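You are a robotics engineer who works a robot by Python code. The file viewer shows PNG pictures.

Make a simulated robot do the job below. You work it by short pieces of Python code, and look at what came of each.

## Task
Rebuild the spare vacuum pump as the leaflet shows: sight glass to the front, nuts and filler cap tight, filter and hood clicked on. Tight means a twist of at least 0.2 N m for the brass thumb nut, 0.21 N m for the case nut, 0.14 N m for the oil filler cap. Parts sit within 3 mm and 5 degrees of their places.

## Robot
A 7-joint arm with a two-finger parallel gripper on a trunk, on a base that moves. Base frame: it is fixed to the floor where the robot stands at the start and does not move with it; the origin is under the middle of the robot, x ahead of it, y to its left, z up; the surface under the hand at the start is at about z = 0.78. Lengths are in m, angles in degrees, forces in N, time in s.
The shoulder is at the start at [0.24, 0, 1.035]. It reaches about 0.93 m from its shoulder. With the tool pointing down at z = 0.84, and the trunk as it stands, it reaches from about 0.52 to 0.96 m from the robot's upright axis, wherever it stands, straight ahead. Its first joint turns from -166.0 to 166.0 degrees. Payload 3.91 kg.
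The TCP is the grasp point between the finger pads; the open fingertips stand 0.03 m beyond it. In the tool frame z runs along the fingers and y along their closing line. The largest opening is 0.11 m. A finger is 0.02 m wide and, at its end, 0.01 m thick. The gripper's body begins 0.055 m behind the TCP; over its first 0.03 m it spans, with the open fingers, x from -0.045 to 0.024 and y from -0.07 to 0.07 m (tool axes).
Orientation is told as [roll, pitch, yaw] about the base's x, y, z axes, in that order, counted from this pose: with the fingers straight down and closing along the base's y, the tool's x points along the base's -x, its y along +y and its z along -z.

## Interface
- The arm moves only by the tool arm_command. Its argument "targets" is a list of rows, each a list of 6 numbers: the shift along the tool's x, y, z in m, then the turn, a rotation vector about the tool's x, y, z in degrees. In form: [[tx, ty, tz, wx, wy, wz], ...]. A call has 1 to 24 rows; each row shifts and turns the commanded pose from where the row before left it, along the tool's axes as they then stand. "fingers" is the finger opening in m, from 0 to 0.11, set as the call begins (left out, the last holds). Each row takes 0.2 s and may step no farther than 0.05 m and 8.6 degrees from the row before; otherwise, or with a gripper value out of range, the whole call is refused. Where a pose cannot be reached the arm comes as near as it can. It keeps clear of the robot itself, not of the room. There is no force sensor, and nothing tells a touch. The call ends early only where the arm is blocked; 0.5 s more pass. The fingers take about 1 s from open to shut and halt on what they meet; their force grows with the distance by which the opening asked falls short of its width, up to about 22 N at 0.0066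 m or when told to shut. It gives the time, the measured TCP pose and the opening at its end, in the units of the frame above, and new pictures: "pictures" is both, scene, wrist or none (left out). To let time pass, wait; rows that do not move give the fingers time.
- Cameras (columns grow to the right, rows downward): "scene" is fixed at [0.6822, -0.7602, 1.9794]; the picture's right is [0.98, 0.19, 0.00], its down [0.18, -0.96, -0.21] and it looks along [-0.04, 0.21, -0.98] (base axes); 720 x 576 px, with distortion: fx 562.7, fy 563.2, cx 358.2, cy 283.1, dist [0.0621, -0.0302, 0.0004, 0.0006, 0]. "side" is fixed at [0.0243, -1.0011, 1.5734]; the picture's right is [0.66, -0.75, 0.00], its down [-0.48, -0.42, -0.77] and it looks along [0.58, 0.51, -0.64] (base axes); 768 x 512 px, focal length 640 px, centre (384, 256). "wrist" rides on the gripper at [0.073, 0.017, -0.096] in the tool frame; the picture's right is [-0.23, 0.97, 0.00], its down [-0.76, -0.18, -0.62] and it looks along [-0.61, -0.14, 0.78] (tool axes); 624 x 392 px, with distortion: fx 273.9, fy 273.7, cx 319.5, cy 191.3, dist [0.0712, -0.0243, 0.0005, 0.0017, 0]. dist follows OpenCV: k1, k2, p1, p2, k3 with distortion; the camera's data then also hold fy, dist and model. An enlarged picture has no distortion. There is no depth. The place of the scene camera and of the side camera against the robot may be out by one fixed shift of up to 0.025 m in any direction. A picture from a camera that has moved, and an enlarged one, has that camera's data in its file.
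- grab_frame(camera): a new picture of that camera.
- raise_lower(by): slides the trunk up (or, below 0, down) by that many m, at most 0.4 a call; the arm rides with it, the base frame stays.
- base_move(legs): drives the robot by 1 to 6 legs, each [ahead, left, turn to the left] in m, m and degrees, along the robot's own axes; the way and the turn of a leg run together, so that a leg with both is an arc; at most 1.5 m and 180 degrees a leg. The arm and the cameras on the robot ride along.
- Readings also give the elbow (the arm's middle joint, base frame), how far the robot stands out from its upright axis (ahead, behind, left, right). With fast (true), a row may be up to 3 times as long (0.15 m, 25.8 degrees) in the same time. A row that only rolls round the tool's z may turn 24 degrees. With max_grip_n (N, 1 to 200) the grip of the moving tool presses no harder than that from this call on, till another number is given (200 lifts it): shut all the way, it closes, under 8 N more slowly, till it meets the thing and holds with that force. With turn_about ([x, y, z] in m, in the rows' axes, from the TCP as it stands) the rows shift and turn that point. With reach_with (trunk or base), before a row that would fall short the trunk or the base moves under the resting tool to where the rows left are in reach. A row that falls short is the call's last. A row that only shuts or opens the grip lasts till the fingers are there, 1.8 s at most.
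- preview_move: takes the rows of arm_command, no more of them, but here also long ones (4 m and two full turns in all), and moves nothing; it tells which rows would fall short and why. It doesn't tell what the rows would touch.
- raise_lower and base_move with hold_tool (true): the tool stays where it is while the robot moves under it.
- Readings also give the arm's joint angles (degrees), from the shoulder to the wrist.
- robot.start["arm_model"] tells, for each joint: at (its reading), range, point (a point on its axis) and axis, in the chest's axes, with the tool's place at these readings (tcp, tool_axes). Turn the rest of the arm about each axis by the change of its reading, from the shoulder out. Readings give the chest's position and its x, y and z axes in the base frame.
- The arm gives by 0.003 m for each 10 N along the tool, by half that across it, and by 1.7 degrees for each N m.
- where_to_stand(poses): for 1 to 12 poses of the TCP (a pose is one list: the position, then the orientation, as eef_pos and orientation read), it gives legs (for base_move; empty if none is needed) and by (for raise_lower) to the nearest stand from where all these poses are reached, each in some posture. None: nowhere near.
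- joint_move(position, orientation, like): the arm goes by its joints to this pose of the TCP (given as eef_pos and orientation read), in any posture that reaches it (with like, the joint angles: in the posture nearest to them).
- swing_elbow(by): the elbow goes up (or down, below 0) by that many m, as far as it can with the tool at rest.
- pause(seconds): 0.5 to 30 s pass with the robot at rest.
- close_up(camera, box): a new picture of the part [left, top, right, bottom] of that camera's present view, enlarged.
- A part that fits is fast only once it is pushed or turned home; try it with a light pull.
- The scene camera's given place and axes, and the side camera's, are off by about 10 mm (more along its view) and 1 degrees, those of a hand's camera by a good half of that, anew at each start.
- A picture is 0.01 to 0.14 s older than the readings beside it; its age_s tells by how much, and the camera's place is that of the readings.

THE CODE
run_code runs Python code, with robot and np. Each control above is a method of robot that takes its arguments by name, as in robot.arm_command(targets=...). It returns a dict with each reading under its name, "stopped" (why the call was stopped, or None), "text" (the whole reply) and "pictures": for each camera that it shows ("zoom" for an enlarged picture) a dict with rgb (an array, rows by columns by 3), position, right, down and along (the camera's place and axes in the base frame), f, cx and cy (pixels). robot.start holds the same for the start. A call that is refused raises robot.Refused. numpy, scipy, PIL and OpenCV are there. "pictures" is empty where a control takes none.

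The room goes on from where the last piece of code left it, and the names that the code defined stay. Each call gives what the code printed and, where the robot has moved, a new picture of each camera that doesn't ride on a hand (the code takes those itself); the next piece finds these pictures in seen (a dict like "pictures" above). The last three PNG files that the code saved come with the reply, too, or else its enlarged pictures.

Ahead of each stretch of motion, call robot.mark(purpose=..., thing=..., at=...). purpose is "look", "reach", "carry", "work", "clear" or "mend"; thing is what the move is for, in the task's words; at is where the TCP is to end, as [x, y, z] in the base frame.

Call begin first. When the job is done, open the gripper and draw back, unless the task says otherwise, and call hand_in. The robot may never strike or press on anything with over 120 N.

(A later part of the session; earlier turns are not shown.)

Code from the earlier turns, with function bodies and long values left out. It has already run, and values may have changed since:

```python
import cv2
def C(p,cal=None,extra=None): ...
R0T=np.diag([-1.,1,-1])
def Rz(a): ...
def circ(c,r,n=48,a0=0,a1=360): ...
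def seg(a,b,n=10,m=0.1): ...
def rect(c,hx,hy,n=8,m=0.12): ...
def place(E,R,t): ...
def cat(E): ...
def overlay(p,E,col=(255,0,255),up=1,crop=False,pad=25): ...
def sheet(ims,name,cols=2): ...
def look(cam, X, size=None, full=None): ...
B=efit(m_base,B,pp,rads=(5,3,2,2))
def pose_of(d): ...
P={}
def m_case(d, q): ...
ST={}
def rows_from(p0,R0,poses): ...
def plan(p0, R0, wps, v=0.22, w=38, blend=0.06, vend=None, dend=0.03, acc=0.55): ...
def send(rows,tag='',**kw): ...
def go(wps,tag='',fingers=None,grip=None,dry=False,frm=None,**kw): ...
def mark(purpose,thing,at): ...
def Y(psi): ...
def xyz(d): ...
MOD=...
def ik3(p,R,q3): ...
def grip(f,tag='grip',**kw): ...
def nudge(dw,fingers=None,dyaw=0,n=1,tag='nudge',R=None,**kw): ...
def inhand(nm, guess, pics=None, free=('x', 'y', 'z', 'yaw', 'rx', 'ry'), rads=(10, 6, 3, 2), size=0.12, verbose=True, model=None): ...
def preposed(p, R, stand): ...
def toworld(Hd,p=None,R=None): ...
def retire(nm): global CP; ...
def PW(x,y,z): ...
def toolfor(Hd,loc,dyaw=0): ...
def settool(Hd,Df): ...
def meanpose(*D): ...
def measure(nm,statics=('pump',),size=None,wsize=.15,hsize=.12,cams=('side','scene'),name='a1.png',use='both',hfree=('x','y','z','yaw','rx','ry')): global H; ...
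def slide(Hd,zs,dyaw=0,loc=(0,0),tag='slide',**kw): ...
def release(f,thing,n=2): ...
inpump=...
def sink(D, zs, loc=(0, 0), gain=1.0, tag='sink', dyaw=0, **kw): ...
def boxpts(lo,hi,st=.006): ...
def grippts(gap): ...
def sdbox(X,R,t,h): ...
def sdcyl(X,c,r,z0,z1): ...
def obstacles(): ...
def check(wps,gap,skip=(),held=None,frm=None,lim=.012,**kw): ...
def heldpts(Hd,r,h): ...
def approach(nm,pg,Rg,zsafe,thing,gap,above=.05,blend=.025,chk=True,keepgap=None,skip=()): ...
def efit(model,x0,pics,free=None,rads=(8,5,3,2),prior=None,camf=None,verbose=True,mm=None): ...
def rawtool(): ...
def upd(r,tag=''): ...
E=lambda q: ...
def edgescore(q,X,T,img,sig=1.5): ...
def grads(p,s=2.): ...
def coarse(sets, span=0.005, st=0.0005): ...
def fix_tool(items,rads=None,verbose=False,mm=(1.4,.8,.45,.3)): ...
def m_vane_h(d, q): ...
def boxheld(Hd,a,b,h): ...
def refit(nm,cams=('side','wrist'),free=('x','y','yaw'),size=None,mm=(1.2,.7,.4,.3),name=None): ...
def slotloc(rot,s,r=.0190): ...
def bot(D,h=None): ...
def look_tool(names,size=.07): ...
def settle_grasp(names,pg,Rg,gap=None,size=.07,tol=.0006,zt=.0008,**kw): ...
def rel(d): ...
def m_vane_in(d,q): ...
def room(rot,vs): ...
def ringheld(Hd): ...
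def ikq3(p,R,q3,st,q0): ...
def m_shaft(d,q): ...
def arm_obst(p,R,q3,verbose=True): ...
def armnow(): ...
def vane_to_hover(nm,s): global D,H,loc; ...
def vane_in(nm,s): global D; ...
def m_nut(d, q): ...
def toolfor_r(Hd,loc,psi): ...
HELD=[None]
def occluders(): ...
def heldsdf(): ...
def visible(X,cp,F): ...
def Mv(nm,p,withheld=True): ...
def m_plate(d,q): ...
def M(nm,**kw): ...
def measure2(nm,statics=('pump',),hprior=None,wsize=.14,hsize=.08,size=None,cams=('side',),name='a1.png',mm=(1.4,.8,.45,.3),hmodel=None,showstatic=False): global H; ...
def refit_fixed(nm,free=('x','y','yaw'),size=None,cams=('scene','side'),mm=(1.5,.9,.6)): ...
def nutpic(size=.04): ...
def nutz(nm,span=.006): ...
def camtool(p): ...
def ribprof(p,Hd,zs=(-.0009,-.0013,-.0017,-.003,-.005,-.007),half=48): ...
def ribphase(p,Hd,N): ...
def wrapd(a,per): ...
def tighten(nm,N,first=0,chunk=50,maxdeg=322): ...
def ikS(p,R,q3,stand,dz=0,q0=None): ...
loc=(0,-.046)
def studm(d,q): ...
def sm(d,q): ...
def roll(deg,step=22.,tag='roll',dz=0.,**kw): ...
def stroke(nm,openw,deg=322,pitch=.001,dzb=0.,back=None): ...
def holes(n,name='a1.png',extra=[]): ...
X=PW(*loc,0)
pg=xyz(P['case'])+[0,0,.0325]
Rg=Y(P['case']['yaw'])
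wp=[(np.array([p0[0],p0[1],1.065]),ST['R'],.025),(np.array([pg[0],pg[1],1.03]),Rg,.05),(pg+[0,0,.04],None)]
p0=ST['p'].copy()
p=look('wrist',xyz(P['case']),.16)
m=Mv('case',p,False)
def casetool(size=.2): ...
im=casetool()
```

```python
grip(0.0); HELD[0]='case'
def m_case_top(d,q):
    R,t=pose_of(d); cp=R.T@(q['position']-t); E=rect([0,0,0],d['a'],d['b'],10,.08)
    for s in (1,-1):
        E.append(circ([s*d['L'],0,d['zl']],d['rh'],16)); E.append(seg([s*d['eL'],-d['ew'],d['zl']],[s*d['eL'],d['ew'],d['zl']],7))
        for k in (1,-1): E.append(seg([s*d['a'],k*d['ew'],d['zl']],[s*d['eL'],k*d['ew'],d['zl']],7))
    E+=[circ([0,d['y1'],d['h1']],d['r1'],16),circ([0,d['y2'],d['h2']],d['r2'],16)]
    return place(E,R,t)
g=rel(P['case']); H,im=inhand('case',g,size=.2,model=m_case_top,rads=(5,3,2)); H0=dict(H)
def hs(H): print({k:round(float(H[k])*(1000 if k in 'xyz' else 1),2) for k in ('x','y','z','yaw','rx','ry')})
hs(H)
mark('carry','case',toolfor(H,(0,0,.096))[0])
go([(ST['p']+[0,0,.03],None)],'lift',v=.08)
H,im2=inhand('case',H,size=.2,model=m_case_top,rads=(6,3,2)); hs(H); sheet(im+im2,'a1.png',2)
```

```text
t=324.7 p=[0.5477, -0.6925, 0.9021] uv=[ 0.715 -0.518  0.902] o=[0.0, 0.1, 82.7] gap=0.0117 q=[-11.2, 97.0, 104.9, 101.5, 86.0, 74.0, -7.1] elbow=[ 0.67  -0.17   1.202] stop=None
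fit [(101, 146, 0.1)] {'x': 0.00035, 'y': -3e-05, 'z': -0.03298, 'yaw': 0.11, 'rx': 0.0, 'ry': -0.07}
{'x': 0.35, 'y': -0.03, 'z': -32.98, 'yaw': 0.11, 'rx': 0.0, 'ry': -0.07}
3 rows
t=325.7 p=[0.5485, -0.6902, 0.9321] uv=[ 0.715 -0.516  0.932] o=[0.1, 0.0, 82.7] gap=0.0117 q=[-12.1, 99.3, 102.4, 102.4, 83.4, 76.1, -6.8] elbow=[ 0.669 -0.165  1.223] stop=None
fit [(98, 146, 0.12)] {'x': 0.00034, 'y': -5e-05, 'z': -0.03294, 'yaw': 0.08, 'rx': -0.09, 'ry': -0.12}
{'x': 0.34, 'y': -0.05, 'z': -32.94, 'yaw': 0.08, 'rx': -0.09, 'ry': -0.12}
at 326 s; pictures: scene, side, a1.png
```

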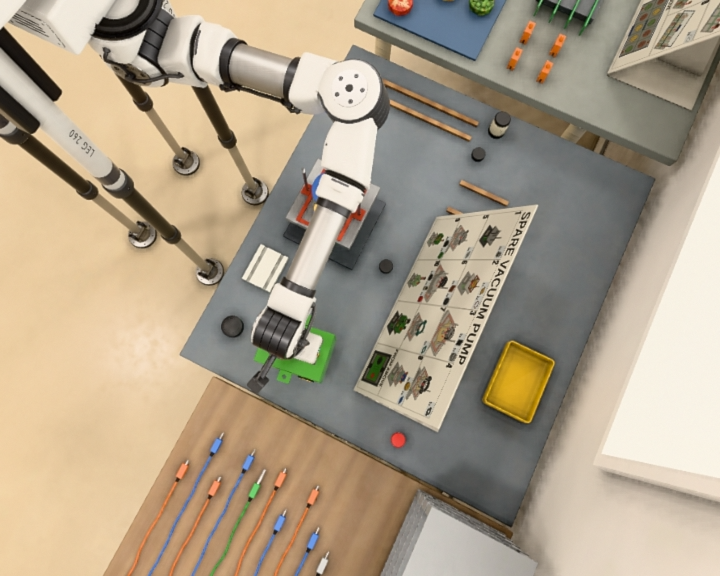

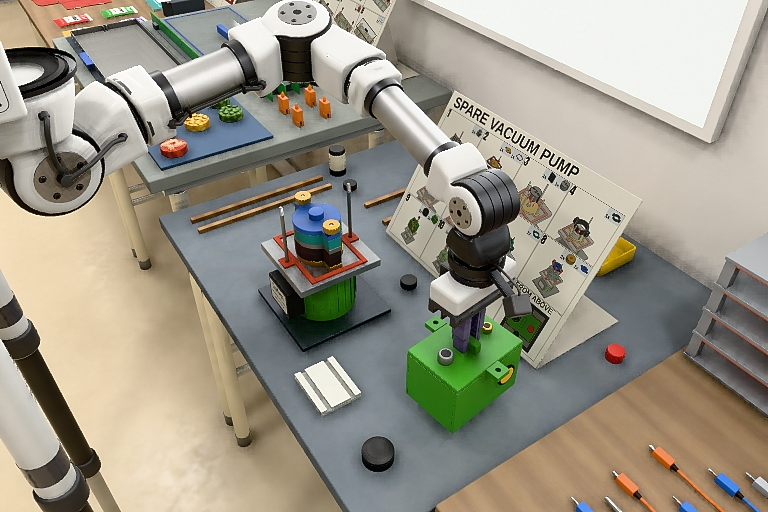

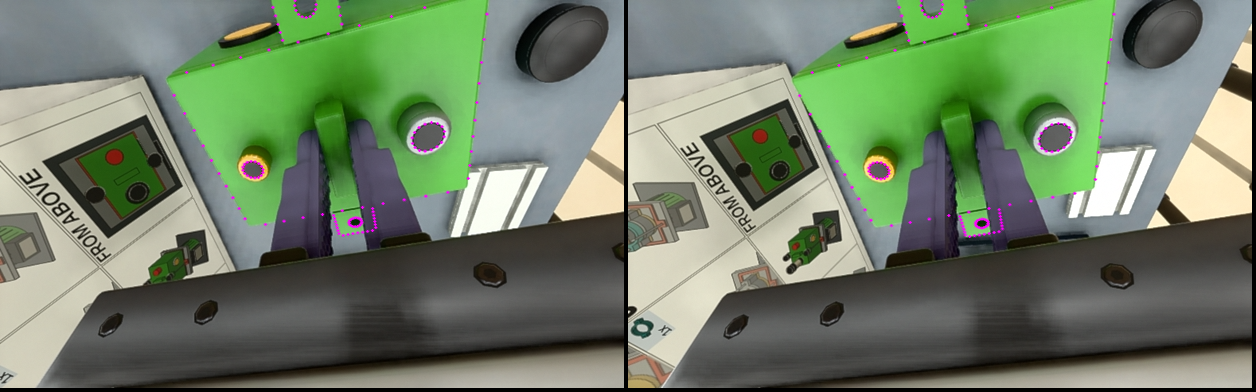

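```python
retire('case'); P['case']={**P['case'],'x':0.,'y':2.,'z':0.}
loc=(0,0); pt,Rt=toolfor(H,(0,0,.208)); p0=ST['p'].copy()
wp=[(np.array([p0[0],p0[1],pt[2]+.02]),Y(60),.10),(pt+[0,0,.025],Rt,.02),(pt,None)]
m=check(wp,.012,held=boxheld(H,.05,.066,.092),lim=.03)
if m>4:
    go(wp,'carry case',vend=.05,dend=.01)
    H,im2=inhand('case',H,size=.2,model=m_case_top,rads=(6,3,2)); hs(H); print(inpump(toworld(H)))
    pp=[look(c,PW(0,0,.1),.3) for c in ('scene','side')]; D=toworld(H)
    sheet(im2+[overlay(C(p),lambda q:m_case(D,q)) for p in pp],'a1.png',3)
```

```text
near: {'held-studF': (9.0, 0.98), 'held-studB': (9.0, 0.98)}
18 rows
t=329.7 p=[0.562, -0.3912, 1.1387] uv=[ 0.647 -0.225  1.139] o=[0.3, -0.1, -15.5] gap=0.0117 q=[-65.0, 104.2, 65.4, 128.3, 63.6, 99.6, 111.3] elbow=[0.49  0.09  1.268] stop=None
fit [(108, 146, 0.28)] {'x': 0.00022, 'y': -4e-05, 'z': -0.03283, 'yaw': 0.13, 'rx': -0.01, 'ry': -0.02}
{'x': 0.22, 'y': -0.04, 'z': -32.83, 'yaw': 0.13, 'rx': -0.01, 'ry': -0.02}
mm [ -1.33  -1.88 209.48] dyaw 0.22 tilt 0.20 -0.22
at 330 s; pictures: scene, side
```

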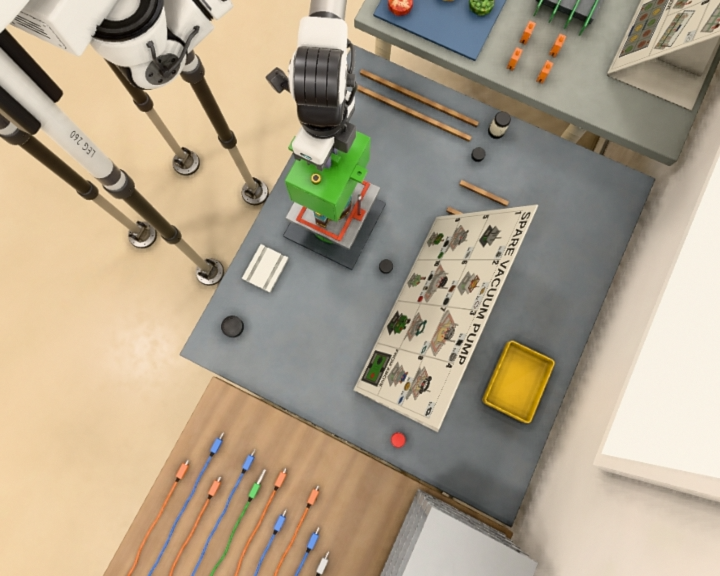

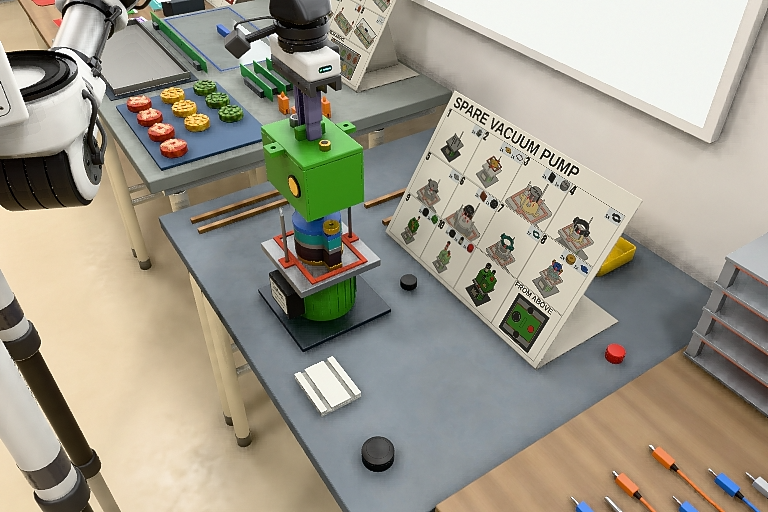

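```python
def casefit(D,cams=('scene','side'),size=.2,free=('x','y','z','yaw')):
    pp=[look(c,xyz(D)-[0,0,.04],size) for c in cams]; HELD[0]='case'; F=occluders()
    vis={id(p['rgb']):visible(cat(m_case(D,C(p)))[0],C(p)['position'],F) for p in pp}
    def mod(d,q):
        X,T=cat(m_case(d,q)); k=vis[id(q['rgb'])]; return [(X[k],T[k])]
    d=efit(mod,D,pp,free=list(free),mm=(2,1.2,.8,.5)); print('fixed cams:',inpump(d))
    return d,[overlay(C(p),lambda q:mod(d,q)) for p in pp]
D,ims=casefit(toworld(H)); w=look('wrist',PW(-.058,0,.1),.12); print(len(ims),[i.shape for i in ims])
sheet([cv2.resize(i,None,fx=.8,fy=.8) for i in ims]+[overlay(C(w),M('pump'))],'a2.png',3)
```

```text
fit [(103, 123, 0.33), (150, 174, 0.35)] {'x': 0.56264, 'y': -0.39079, 'z': 1.10615, 'yaw': -15.5}
fixed cams: mm [ -1.09  -1.13 209.28] dyaw 0.08 tilt 0.20 -0.22
2 [(579, 720, 3), (512, 768, 3)]
at 330 s; pictures: a2.png
```

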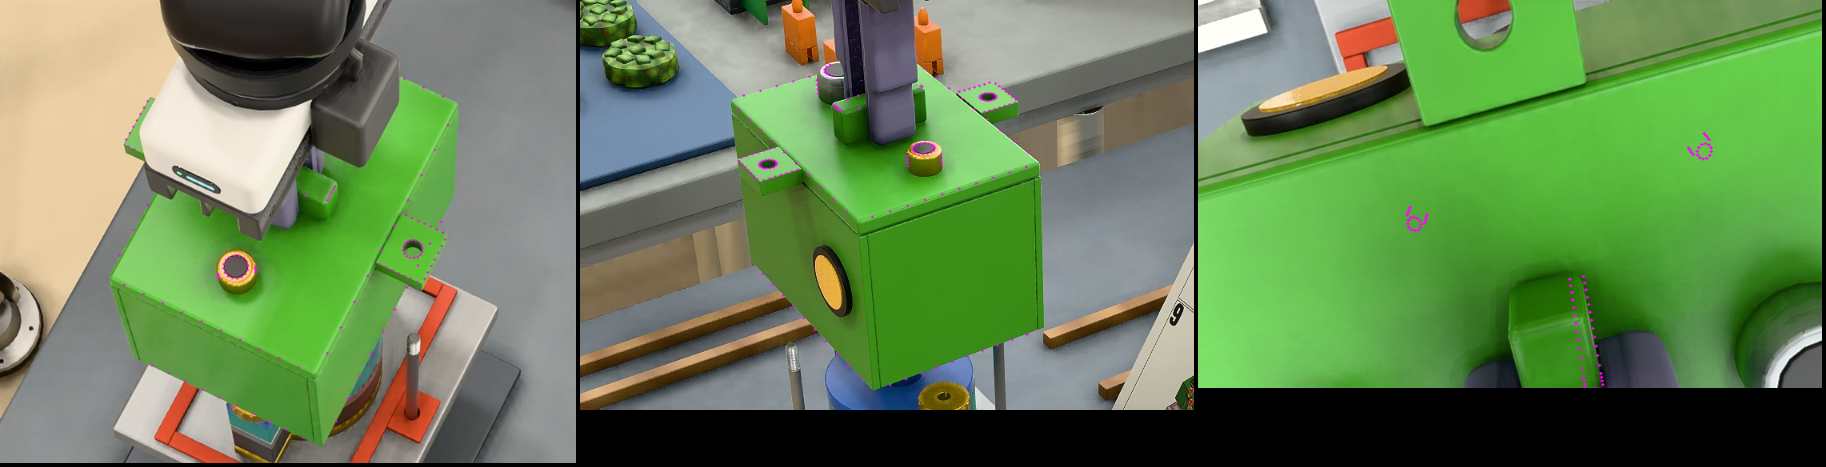

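```python
def casesink(D,zs,gain=1.,level=True):
    e=(PW(0,0,0)-xyz(D))*gain; e[2]=0; z0=D['z']-B['z']; R,t=pose_of(D)
    dR=Rz(B['yaw'])@R.T if level else np.eye(3); R1=dR@ST['R']; arm=ST['p']-xyz(D)
    return send(rows_from(np.zeros(3),ST['R'],[(e+[0,0,z-z0]+(dR@arm-arm),R1) for z in zs]),'sink')
casesink(D,[.204,.195,.186,.180],gain=.9)
Dr=toworld(H); print('reading',inpump(Dr)); D,ims=casefit(Dr); sheet([cv2.resize(i,None,fx=.8,fy=.8) for i in ims],'a1.png',3)
```

```text
t=330.9 p=[0.564, -0.3903, 1.1088] uv=[ 0.649 -0.223  1.109] o=[-0.1, 0.3, -15.5] gap=0.0117 q=[-65.1, 101.8, 69.3, 130.1, 67.2, 97.7, 111.2] elbow=[0.489 0.095 1.253] stop=None
reading mm [  0.38  -0.68 179.5 ] dyaw 0.24 tilt -0.07 0.33
fit [(104, 123, 0.3), (145, 173, 0.32)] {'x': 0.5647, 'y': -0.39066, 'z': 1.07651, 'yaw': -15.43}
fixed cams: mm [  0.86  -0.45 179.64] dyaw 0.15 tilt -0.07 0.33
at 331 s; pictures: scene, side, a1.png
```

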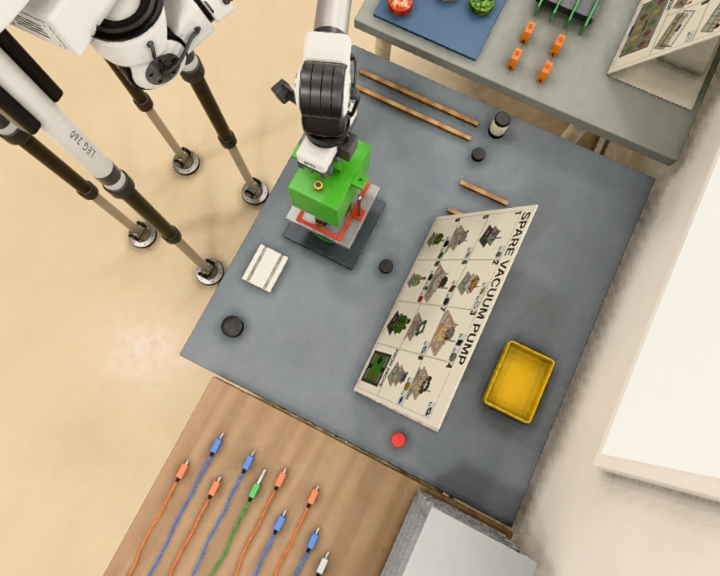

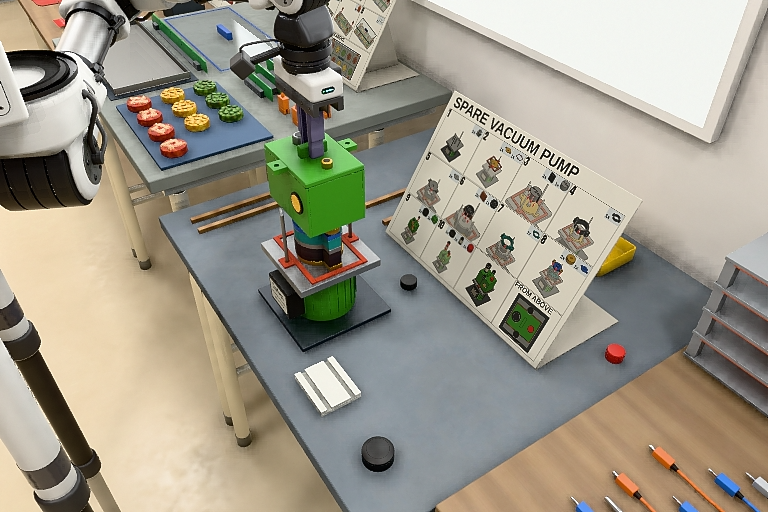

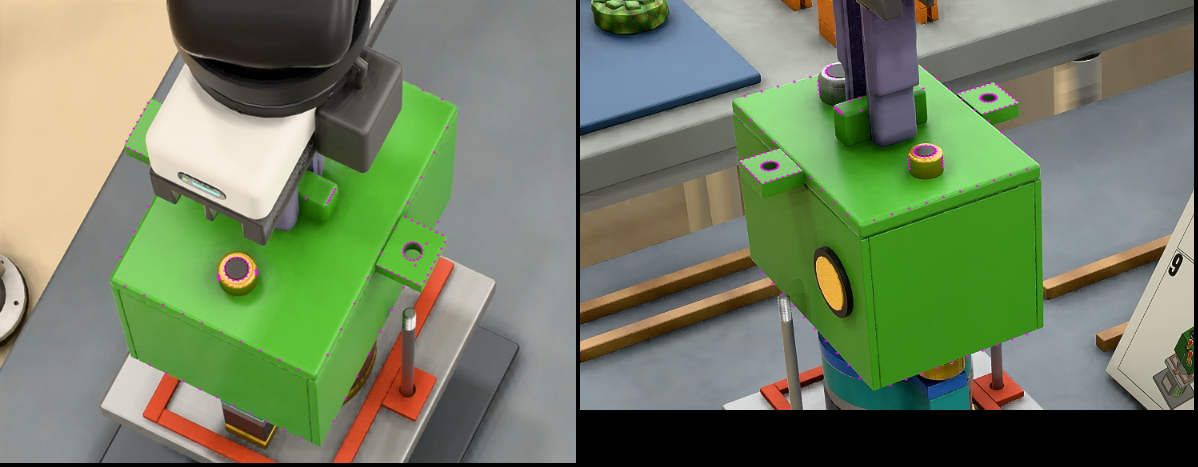

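```python
casesink(D,[.176,.170,.161,.151,.141,.132,.125,.121],gain=.6,level=False)
H,im2=inhand('case',H,size=.2,model=m_case_top,rads=(6,3,2)); hs(H)
Dr=toworld(H); print('reading',inpump(Dr)); D,ims=casefit(Dr)
w=look('wrist',PW(-.058,0,.115),.05); s1=look('side',PW(-.058,0,.11)); s2=look('scene',PW(.058,0,.11))
f=lambda q:m_case_top(D,q)+M('pump')(q)
sheet([w['rgb'],overlay(C(s1),f,crop=400,pad=45),s2['rgb'][90:490,160:560]],'a1.png',3)
```

```text
t=333.0 p=[0.5631, -0.3906, 1.0512] uv=[ 0.648 -0.224  1.051] o=[-0.1, 0.3, -15.5] gap=0.0117 q=[-65.4, 97.9, 77.1, 133.8, 75.1, 93.6, 110.2] elbow=[0.491 0.102 1.221] stop=None
fit [(104, 146, 0.23)] {'x': 0.00029, 'y': -2e-05, 'z': -0.03298, 'yaw': 0.13, 'rx': -0.05, 'ry': -0.07}
{'x': 0.29, 'y': -0.02, 'z': -32.98, 'yaw': 0.13, 'rx': -0.05, 'ry': -0.07}
reading mm [ -0.73  -0.7  121.53] dyaw 0.24 tilt -0.09 0.35
fit [(102, 123, 0.3), (149, 175, 0.32)] {'x': 0.56354, 'y': -0.39044, 'z': 1.01816, 'yaw': -15.43}
fixed cams: mm [ -0.31  -0.55 121.28] dyaw 0.15 tilt -0.09 0.35
at 333 s; pictures: scene, side, a1.png
```

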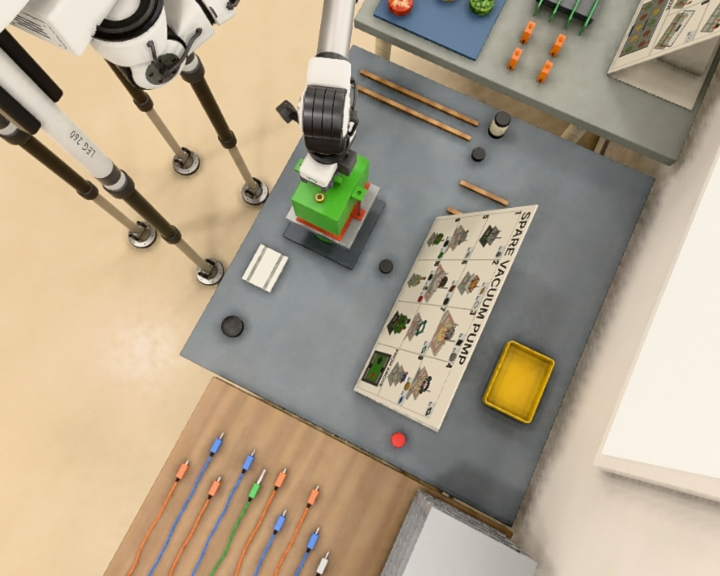

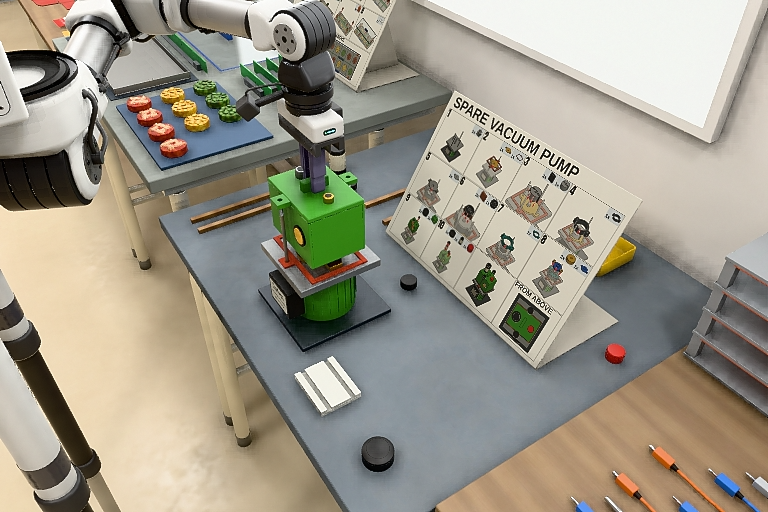

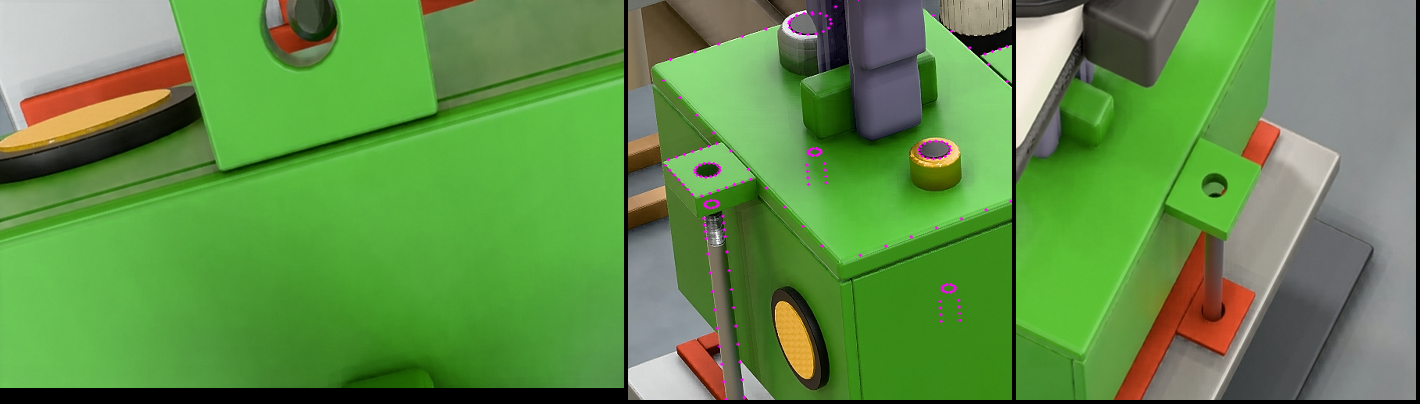

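```python
casesink(D,[.1195,.117,.114,.110,.106,.102,.099,.097,.0955],gain=.8,level=False)
H,im2=inhand('case',H,size=.2,model=m_case_top,rads=(6,3,2)); hs(H)
Dr=toworld(H); print('reading',inpump(Dr)); D,ims=casefit(Dr)
sheet([cv2.resize(i,None,fx=.8,fy=.8) for i in ims],'a1.png',3)
```

```text
t=335.2 p=[0.5642, -0.3901, 1.0258] uv=[ 0.649 -0.223  1.026] o=[0.0, 0.1, -15.7] gap=0.0117 q=[-65.4, 96.3, 81.0, 134.8, 79.1, 91.9, 109.9] elbow=[0.495 0.103 1.212] stop=None
fit [(105, 146, 0.21)] {'x': 0.00024, 'y': -7e-05, 'z': -0.03288, 'yaw': 0.14, 'rx': 0.02, 'ry': -0.16}
{'x': 0.24, 'y': -0.07, 'z': -32.88, 'yaw': 0.14, 'rx': 0.02, 'ry': -0.16}
reading mm [ 0.76 -0.72 95.21] dyaw 0.12 tilt 0.03 -0.02
fit [(99, 125, 0.43), (151, 174, 0.45)] {'x': 0.56459, 'y': -0.39088, 'z': 0.9926, 'yaw': -15.49}
fixed cams: mm [ 0.82 -0.68 95.72] dyaw 0.09 tilt 0.03 -0.02
at 335 s; pictures: scene, side, a1.png
```

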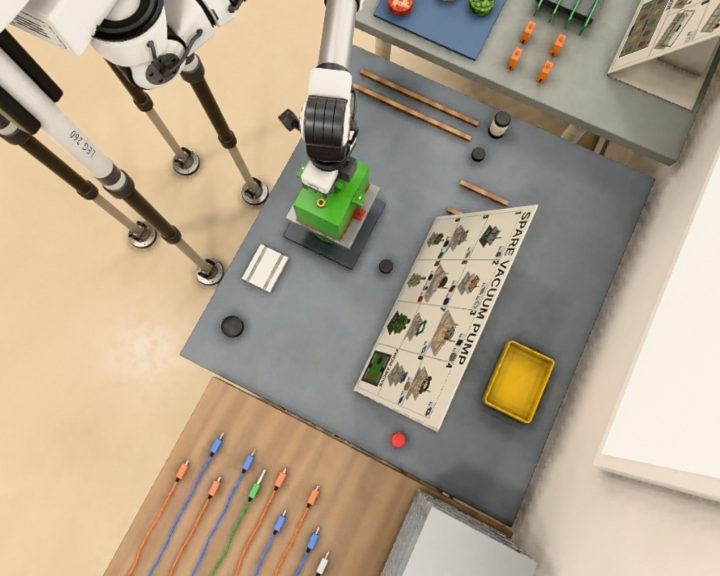

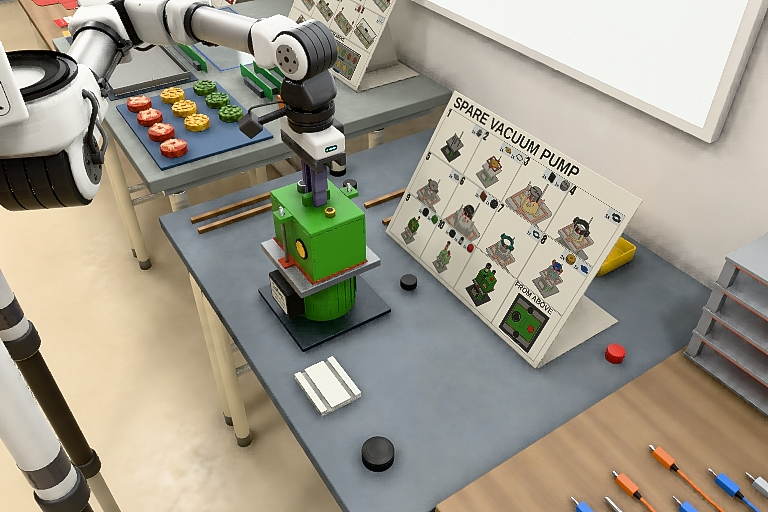

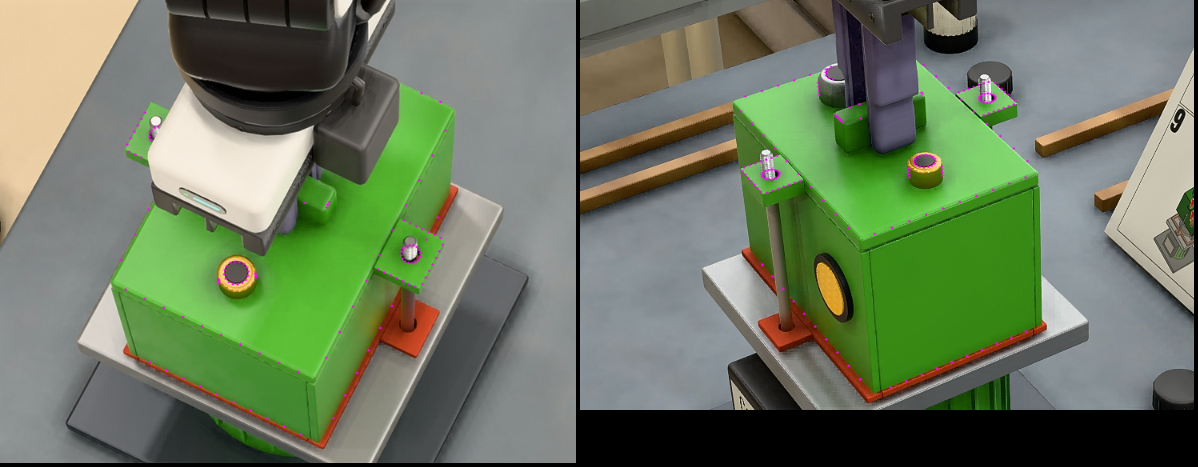

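```python
P['case']={**D,'rx':0,'ry':0}; HELD[0]=None
for k in ('kn1','kn2'): print(k,{a:round(float(b),4) for a,b in P[k].items()},MOD[k].__name__)
pg=xyz(P['kn1'])+[0,0,.0158]
for psi in range(-90,240,15):
    q=ik3(pg,Y(psi),112)[0]
    print(psi,'q7',round((q[6]+180)%360-180),end=' '); check([(pg,Y(psi))],.042,frm=(pg+[0,0,.25],Y(psi)),skip=('kn1',),lim=.04)
pp=[look(c,xyz(P['kn1']),.05) for c in ('scene','side')]
sheet([overlay(C(p),M('kn1'),crop=400,pad=45) for p in pp],'a1.png',2)
```

```text
kn1 {'x': 0.6942, 'y': -0.4738, 'z': 0.7975, 'yaw': 0.0, 'R': 0.0153, 'h': 0.0132, 'ch': 0.0015} m_nut
kn2 {'x': 0.8524, 'y': -0.1789, 'z': 0.7977, 'yaw': 0.0, 'R': 0.015, 'h': 0.014, 'ch': 0.0015} m_nut
-90 q7 -166 near: {'pumpplate': (14.5, 0.85), 'pumpfoot': (27.4, 0.96), 'leaflet': (16.4, 0.96), 'case': (30.3, 0.65)}
-75 q7 179 near: {'pumpplate': (14.4, 0.85), 'pumpfoot': (28.2, 0.96), 'leaflet': (17.2, 0.96), 'case': (30.9, 0.65)}
-60 q7 164 near: {'pumpplate': (2.4, 0.96), 'pumpfoot': (31.1, 0.96), 'studB': (27.4, 0.54), 'leaflet': (20.2, 0.96), 'teal': (39.7, 0.73), 'black': (39.7, 0.85), 'grey': (39.2, 0.81), 'brass': (39.7, 0.96), 'blue': (39.8, 0.73), 'case': (14.8, 0.62)}
-45 q7 149 near: {'pumpplate': (2.4, 0.96), 'pumpfoot': (36.0, 0.96), 'studB': (1.3, 0.54), 'leaflet': (25.1, 0.96), 'teal': (17.7, 0.73), 'black': (17.9, 0.85), 'grey': (17.0, 0.81), 'brass': (17.5, 0.96), 'blue': (17.9, 0.73), 'rot2': (37.0, 0.77), 'case': (-4.0, 0.65), 'handle': (32.0, 0.54), 'rot1': (37.7, 0.85)}
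-30 q7 134 near: {'pumpplate': (2.4, 0.96), 'studB': (-0.1, 0.54), 'leaflet': (31.6, 0.96), 'teal': (10.2, 0.73), 'black': (10.7, 0.85), 'grey': (9.4, 0.81), 'brass': (9.8, 0.96), 'blue': (10.6, 0.73), 'rot2': (29.3, 0.77), 'bn1': (39.3, 0.65), 'case': (-4.0, 0.65), 'handle': (23.9, 0.54), 'rot1': (29.9, 0.85)}
-15 q7 119 near: {'pumpplate': (2.4, 0.96), 'studB': (2.0, 0.54), 'studR': (38.0, 0.65), 'leaflet': (38.5, 0.96), 'teal': (3.3, 0.73), 'black': (3.7, 0.85), 'grey': (2.6, 0.81), 'brass': (3.0, 0.96), 'blue': (3.6, 0.73), 'rot2': (22.6, 0.77), 'bn1': (28.4, 0.65), 'case': (-7.3, 0.65), 'handle': (17.7, 0.54), 'rot1': (23.3, 0.85)}
0 q7 104 near: {'pumpplate': (2.4, 0.96), 'studB': (23.2, 0.54), 'studR': (32.7, 0.65), 'leaflet': (30.9, 0.96), 'teal': (10.1, 0.73), 'black': (11.0, 0.85), 'grey': (9.5, 0.81), 'brass': (9.7, 0.96), 'blue': (10.7, 0.73), 'rot2': (27.9, 0.77), 'vk2': (37.3, 0.85), 'vb2': (36.7, 0.77), 'bn1': (23.1, 0.65), 'case': (-14.3, 0.65), 'handle': (29.4, 0.54), 'rot1': (28.3, 0.85)}
15 q7 89 near: {'pumpplate': (2.4, 0.96), 'pumpfoot': (35.6, 0.96), 'studB': (39.7, 0.42), 'studR': (35.9, 0.65), 'leaflet': (24.5, 0.96), 'teal': (25.4, 0.73), 'black': (26.2, 0.85), 'grey': (24.9, 0.81), 'brass': (25.6, 0.96), 'blue': (26.0, 0.73), 'bn1': (26.3, 0.65), 'case': (-5.9, 0.62)}
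30 q7 74 near: {'pumpplate': (2.4, 0.96), 'pumpfoot': (30.8, 0.96), 'studB': (38.8, 0.42), 'leaflet': (19.8, 0.96), 'case': (15.1, 0.62)}
45 q7 59 near: {'pumpplate': (10.9, 0.96), 'pumpfoot': (28.0, 0.96), 'leaflet': (17.1, 0.96), 'case': (30.3, 0.5)}
60 q7 44 near: {'pumpplate': (14.7, 0.85), 'pumpfoot': (27.4, 0.96), 'leaflet': (16.5, 0.96), 'case': (29.9, 0.5)}
75 q7 29 near: {'pumpplate': (18.7, 0.85), 'pumpfoot': (28.9, 0.96), 'studB': (38.3, 0.42), 'leaflet': (17.9, 0.96), 'case': (25.8, 0.5)}
90 q7 14 near: {'pumpplate': (14.5, 0.85), 'pumpfoot': (27.4, 0.96), 'leaflet': (16.4, 0.96), 'case': (30.3, 0.65)}
105 q7 -1 near: {'pumpplate': (14.4, 0.85), 'pumpfoot': (28.2, 0.96), 'leaflet': (17.2, 0.96), 'case': (30.5, 0.58)}
120 q7 -16 near: {'pumpplate': (18.3, 0.85), 'pumpfoot': (31.1, 0.96), 'leaflet': (20.2, 0.96), 'case': (33.7, 0.58)}
135 q7 -31 near: {'pumpplate': (18.7, 0.96), 'pumpfoot': (36.0, 0.96), 'leaflet': (21.5, 0.96), 'case': (39.3, 0.58)}
150 q7 -46 near: {'pumpplate': (21.7, 0.96), 'leaflet': (12.6, 0.96), 'case': (38.9, 0.58)}
165 q7 -61 near: {'pumpplate': (27.6, 0.96), 'leaflet': (9.3, 0.96), 'case': (32.9, 0.58)}
180 q7 -76 near: {'pumpplate': (21.3, 0.96), 'leaflet': (3.4, 0.96), 'case': (30.3, 0.65)}
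195 q7 -91 near: {'pumpplate': (18.6, 0.96), 'pumpfoot': (35.6, 0.96), 'studB': (39.7, 0.42), 'leaflet': (4.2, 0.96), 'case': (30.5, 0.5)}
210 q7 -106 near: {'pumpplate': (17.9, 0.85), 'pumpfoot': (30.8, 0.96), 'studB': (38.8, 0.42), 'leaflet': (11.6, 0.96), 'case': (25.9, 0.5)}
225 q7 -121 near: {'pumpplate': (14.3, 0.85), 'pumpfoot': (28.0, 0.96), 'leaflet': (17.1, 0.96), 'case': (30.3, 0.5)}
at 335 s; pictures: a1.png
```

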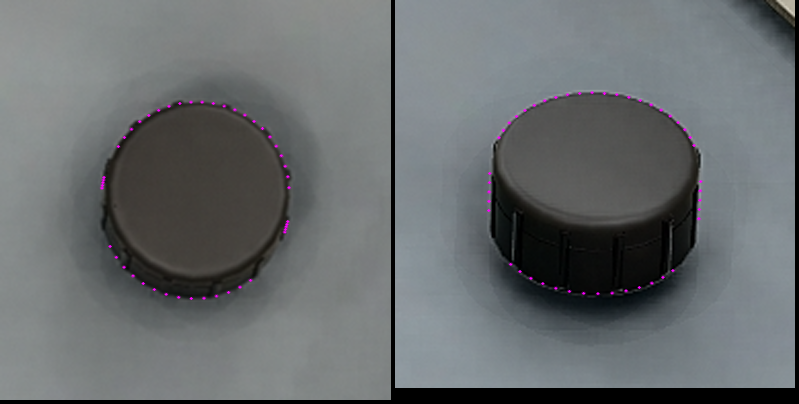

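```python
release(.022,'case'); p0=ST['p'].copy(); Rg=Y(125)
wp=[(np.array([p0[0],p0[1],1.085]),ST['R'],.025),(np.array([pg[0],pg[1],1.05]),Rg,.05),(pg+[0,0,.04],None)]
m=check(wp,.022,lim=.025,skip=('handle',)); 
poses=plan(p0,ST['R'],wp,w=42); print(len(poses)); m2=check(wp,.022,lim=.008)
if m>1.5:
    mark('reach','case nut',pg); go(wp,'to kn1',w=42); armnow()
    ims=look_tool(['kn1'],.06); sheet(ims+[ST['w']['rgb']],'a1.png',2); hs(rel(P['kn1']))
```

```text
t=336.0 p=[0.5643, -0.3904, 1.0258] uv=[ 0.649 -0.223  1.026] o=[0.0, 0.1, -15.7] gap=0.0217 q=[-65.5, 96.3, 81.1, 134.8, 79.1, 91.9, 110.0] elbow=[0.491 0.103 1.212] stop=None
near: {'pumpplate': (23.5, 0.99), 'case': (7.8, 0.0)}
24
near: {'case': (7.8, 0.0), 'handle': (4.7, 0.0)}
24 rows
t=341.3 p=[0.6948, -0.4738, 0.853] uv=[ 0.797 -0.268  0.853] o=[0.1, -0.2, 124.8] gap=0.0217 q=[-41.5, 95.8, 111.3, 103.6, 89.1, 68.1, -21.2] elbow=[0.604 0.003 1.192] stop=None
arm axis now near: {'studB': 0.093, 'case': 0.099}
fit [(36, 46, 0.4)] {'cx': 0.0023, 'cy': -0.0016, 'cz': 0.00148, 'rz_': -0.03}
tool [ 0.6965 -0.4751  0.8533] rpy [  0.06  -0.07 124.82] minus reading [ 1.9 -1.3  0.9]
{'x': 2.24, 'y': 1.09, 'z': -55.75, 'yaw': -124.82, 'rx': -0.06, 'ry': 0.07}
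at 341 s; pictures: scene, side, a1.png
```

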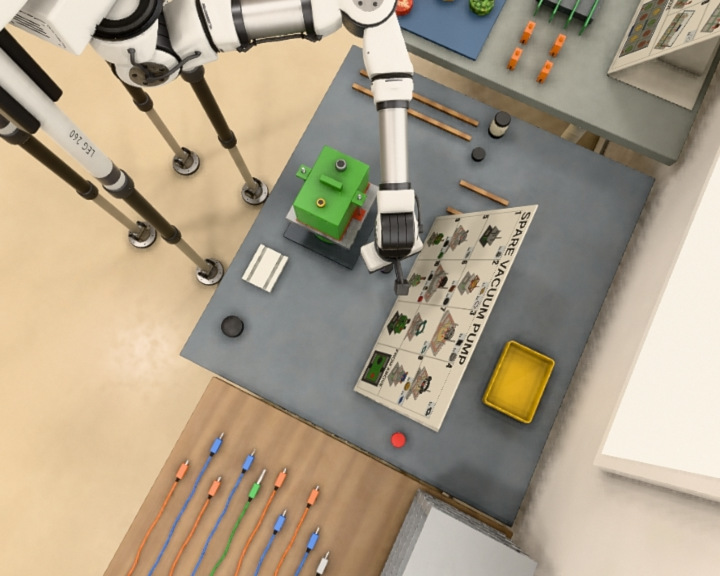

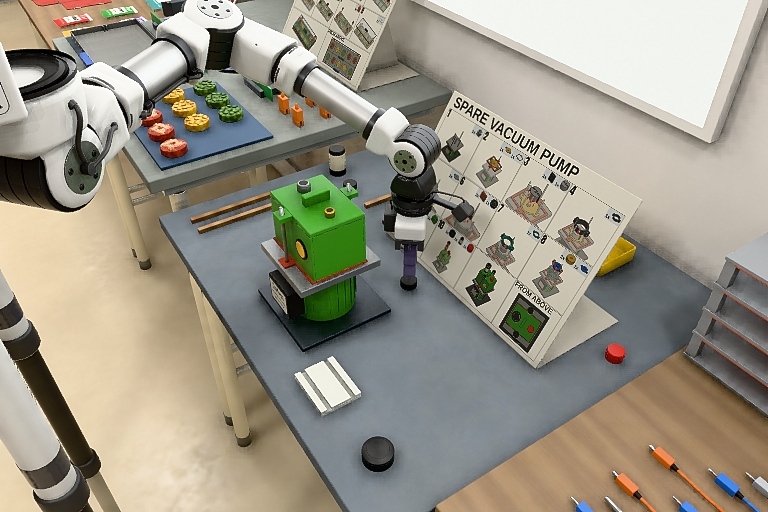

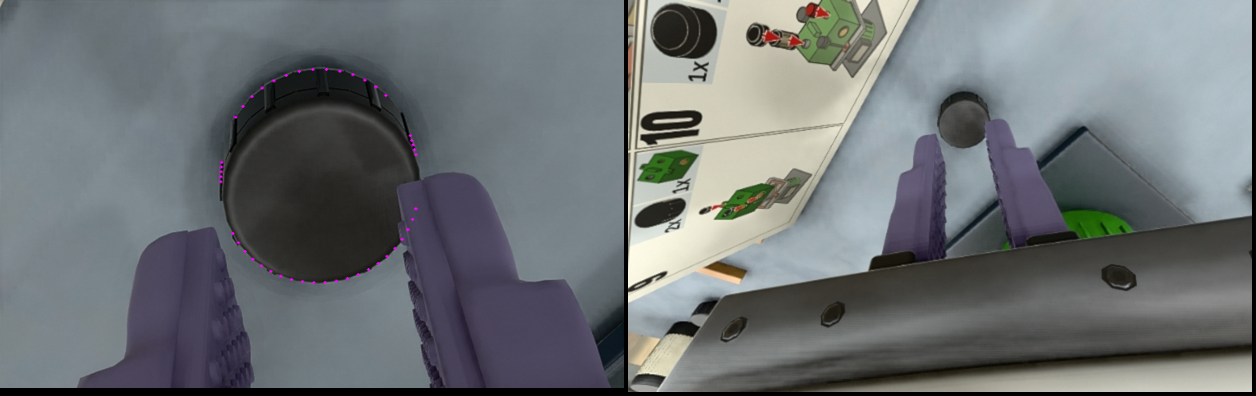

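```python
go([(pg,Rg)],'at',v=.04,vend=.03,dend=.008,fingers=.042)
ims=look_tool(['kn1'],.06); hs(rel(P['kn1'])); p=look('side',xyz(P['kn1']),.05)
sheet(ims+[overlay(C(p),M('kn1'),crop=400,pad=45)],'a1.png',2); armnow()
```

```text
6 rows
t=342.9 p=[0.6924, -0.4734, 0.813] uv=[ 0.795 -0.268  0.813] o=[0.1, -0.3, 125.5] gap=0.0418 q=[-40.5, 92.6, 114.7, 102.0, 92.6, 65.4, -22.4] elbow=[0.608 0.003 1.169] stop=None
fit [(44, 46, 0.25)] {'cx': 0.00205, 'cy': -0.00211, 'cz': 0.00072, 'rz_': 0.08}
tool [ 0.6934 -0.4734  0.8137] rpy [  0.04  -0.12 125.42] minus reading [ 1.3 -1.   0.8]
{'x': -0.89, 'y': -0.43, 'z': -16.15, 'yaw': -125.42, 'rx': -0.04, 'ry': 0.12}
arm axis now near: {'studB': 0.065, 'case': 0.068, 'handle': 0.09}
at 343 s; pictures: scene, side, a1.png
```

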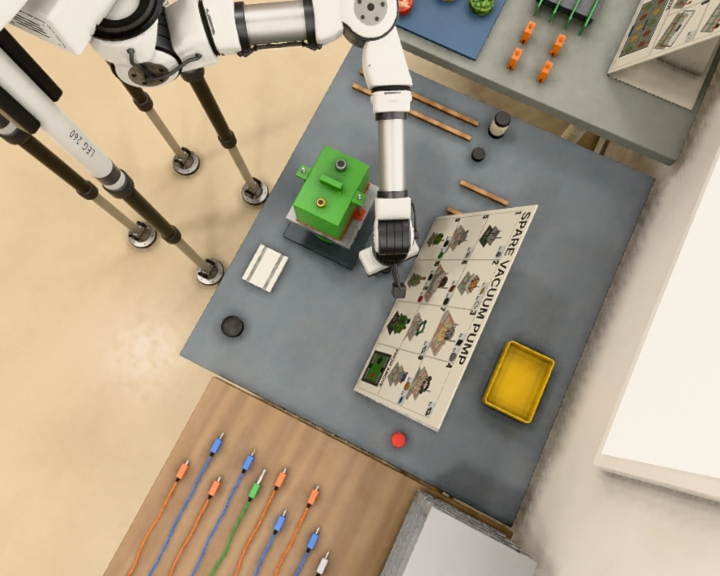

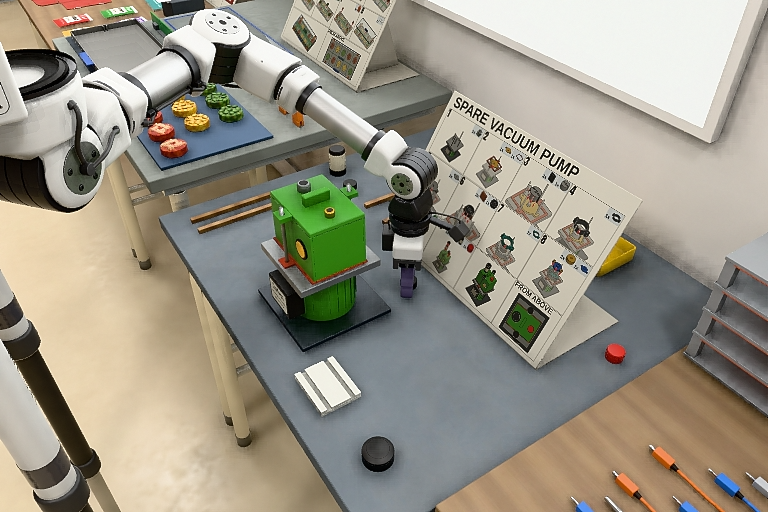

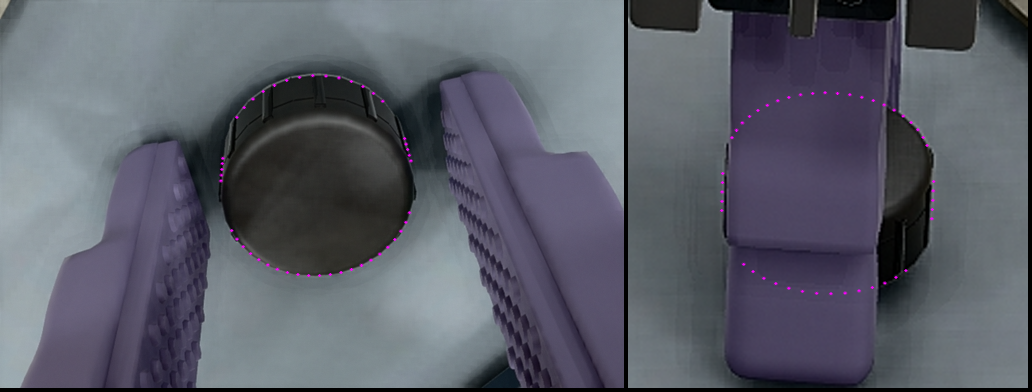

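```python
def m_finger(pt,Rt,gap,q):
    cp=Rt.T@(q['position']-pt); s=np.sign(cp[1]); E=[]
    for k in (1,-1):
        y=s*(gap/2+.005); E.append(seg([k*.0103,y,.012],[k*.0103,y,.026],10))
    return place(E,Rt,pt)
p=look('side',xyz(P['kn1']),.05); q=C(p); xa=(ST['R']@R0T)[:,0]
fm=lambda d,q:m_finger(ST['p']+xa*d['s'],ST['R'],ST['finger_gap'],q)
d=efit(fm,dict(s=.001),[p],mm=(2,1,.5)); print('tool shift along its x',d)
pw=look('wrist',xyz(P['kn1']),.05)
out=[]
for R_ in (.0153,.0151,.0149):
    h,im=inhand('kn1',{**rel(P['kn1']),'R':R_,'yaw':0,'rx':0,'ry':0},pics=[pw],free=('x','y','z','h')); hs(h); print(h['h']); out+=im
sheet([overlay(q,lambda q:fm(d,q),crop=400,pad=45)]+out[:2],'a1.png',3)
```

```text
fit [(14, 20, 0.52)] {'s': 0.00065}
tool shift along its x {'s': 0.0006458613356143496}
fit [(43, 46, 0.24)] {'x': -0.00011, 'y': -0.00054, 'z': -0.01719, 'h': 0.01387}
{'x': -0.11, 'y': -0.54, 'z': -17.19, 'yaw': 0.0, 'rx': 0.0, 'ry': 0.0}
0.013872200570051937
fit [(43, 46, 0.25)] {'x': -0.00099, 'y': -0.00044, 'z': -0.01577, 'h': 0.01372}
{'x': -0.99, 'y': -0.44, 'z': -15.77, 'yaw': 0.0, 'rx': 0.0, 'ry': 0.0}
0.0137176483762937
fit [(43, 46, 0.25)] {'x': -0.00187, 'y': -0.00033, 'z': -0.01435, 'h': 0.01356}
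{'x': -1.87, 'y': -0.33, 'z': -14.35, 'yaw': 0.0, 'rx': 0.0, 'ry': 0.0}
0.013562877493724802
at 343 s; pictures: a1.png
```

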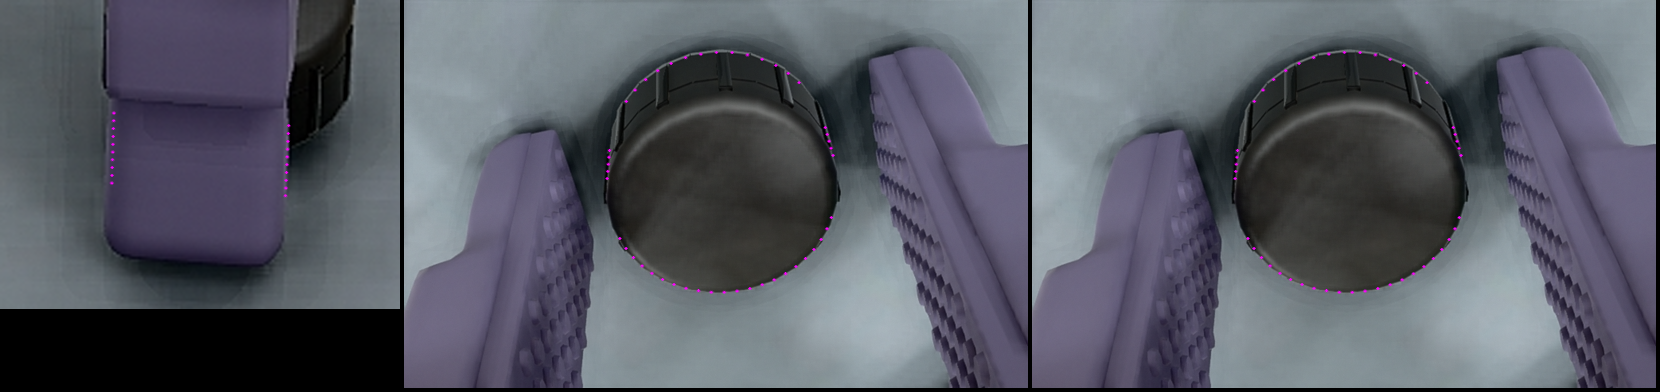

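```python
for k in ('kn1','kn2'): P[k].update(R=.01495,h=.0136)
Ru=ST['R']@R0T
nudge(Ru@np.array([-.0016,-.0003,.0005])); grip(0.0); HELD[0]='kn1'
H,im=inhand('kn1',{**P['kn1'],'x':0,'y':0,'z':-.015,'yaw':0},size=.05,free=('x','y','z')); hs(H)
p=look('side',xyz(P['kn1']),.05); sheet(im+[p['rgb'][:,130:640]],'a1.png',2)
```

```text
t=343.5 p=[0.6941, -0.4738, 0.8124] uv=[ 0.796 -0.268  0.812] o=[0.1, -0.3, 125.5] gap=0.0418 q=[-40.2, 92.5, 114.6, 101.5, 92.4, 65.5, -22.2] elbow=[ 0.607 -0.001  1.166] stop=None
t=344.5 p=[0.6941, -0.4739, 0.8124] uv=[ 0.796 -0.268  0.812] o=[0.1, -0.3, 125.5] gap=0.0286 q=[-40.2, 92.5, 114.6, 101.5, 92.4, 65.5, -22.2] elbow=[ 0.607 -0.001  1.166] stop=None
fit [(42, 46, 0.24)] {'x': -2e-05, 'y': 8e-05, 'z': -0.0137}
{'x': -0.02, 'y': 0.08, 'z': -13.7, 'yaw': 0.0, 'rx': 0.0, 'ry': 0.0}
at 345 s; pictures: scene, side, a1.png
```

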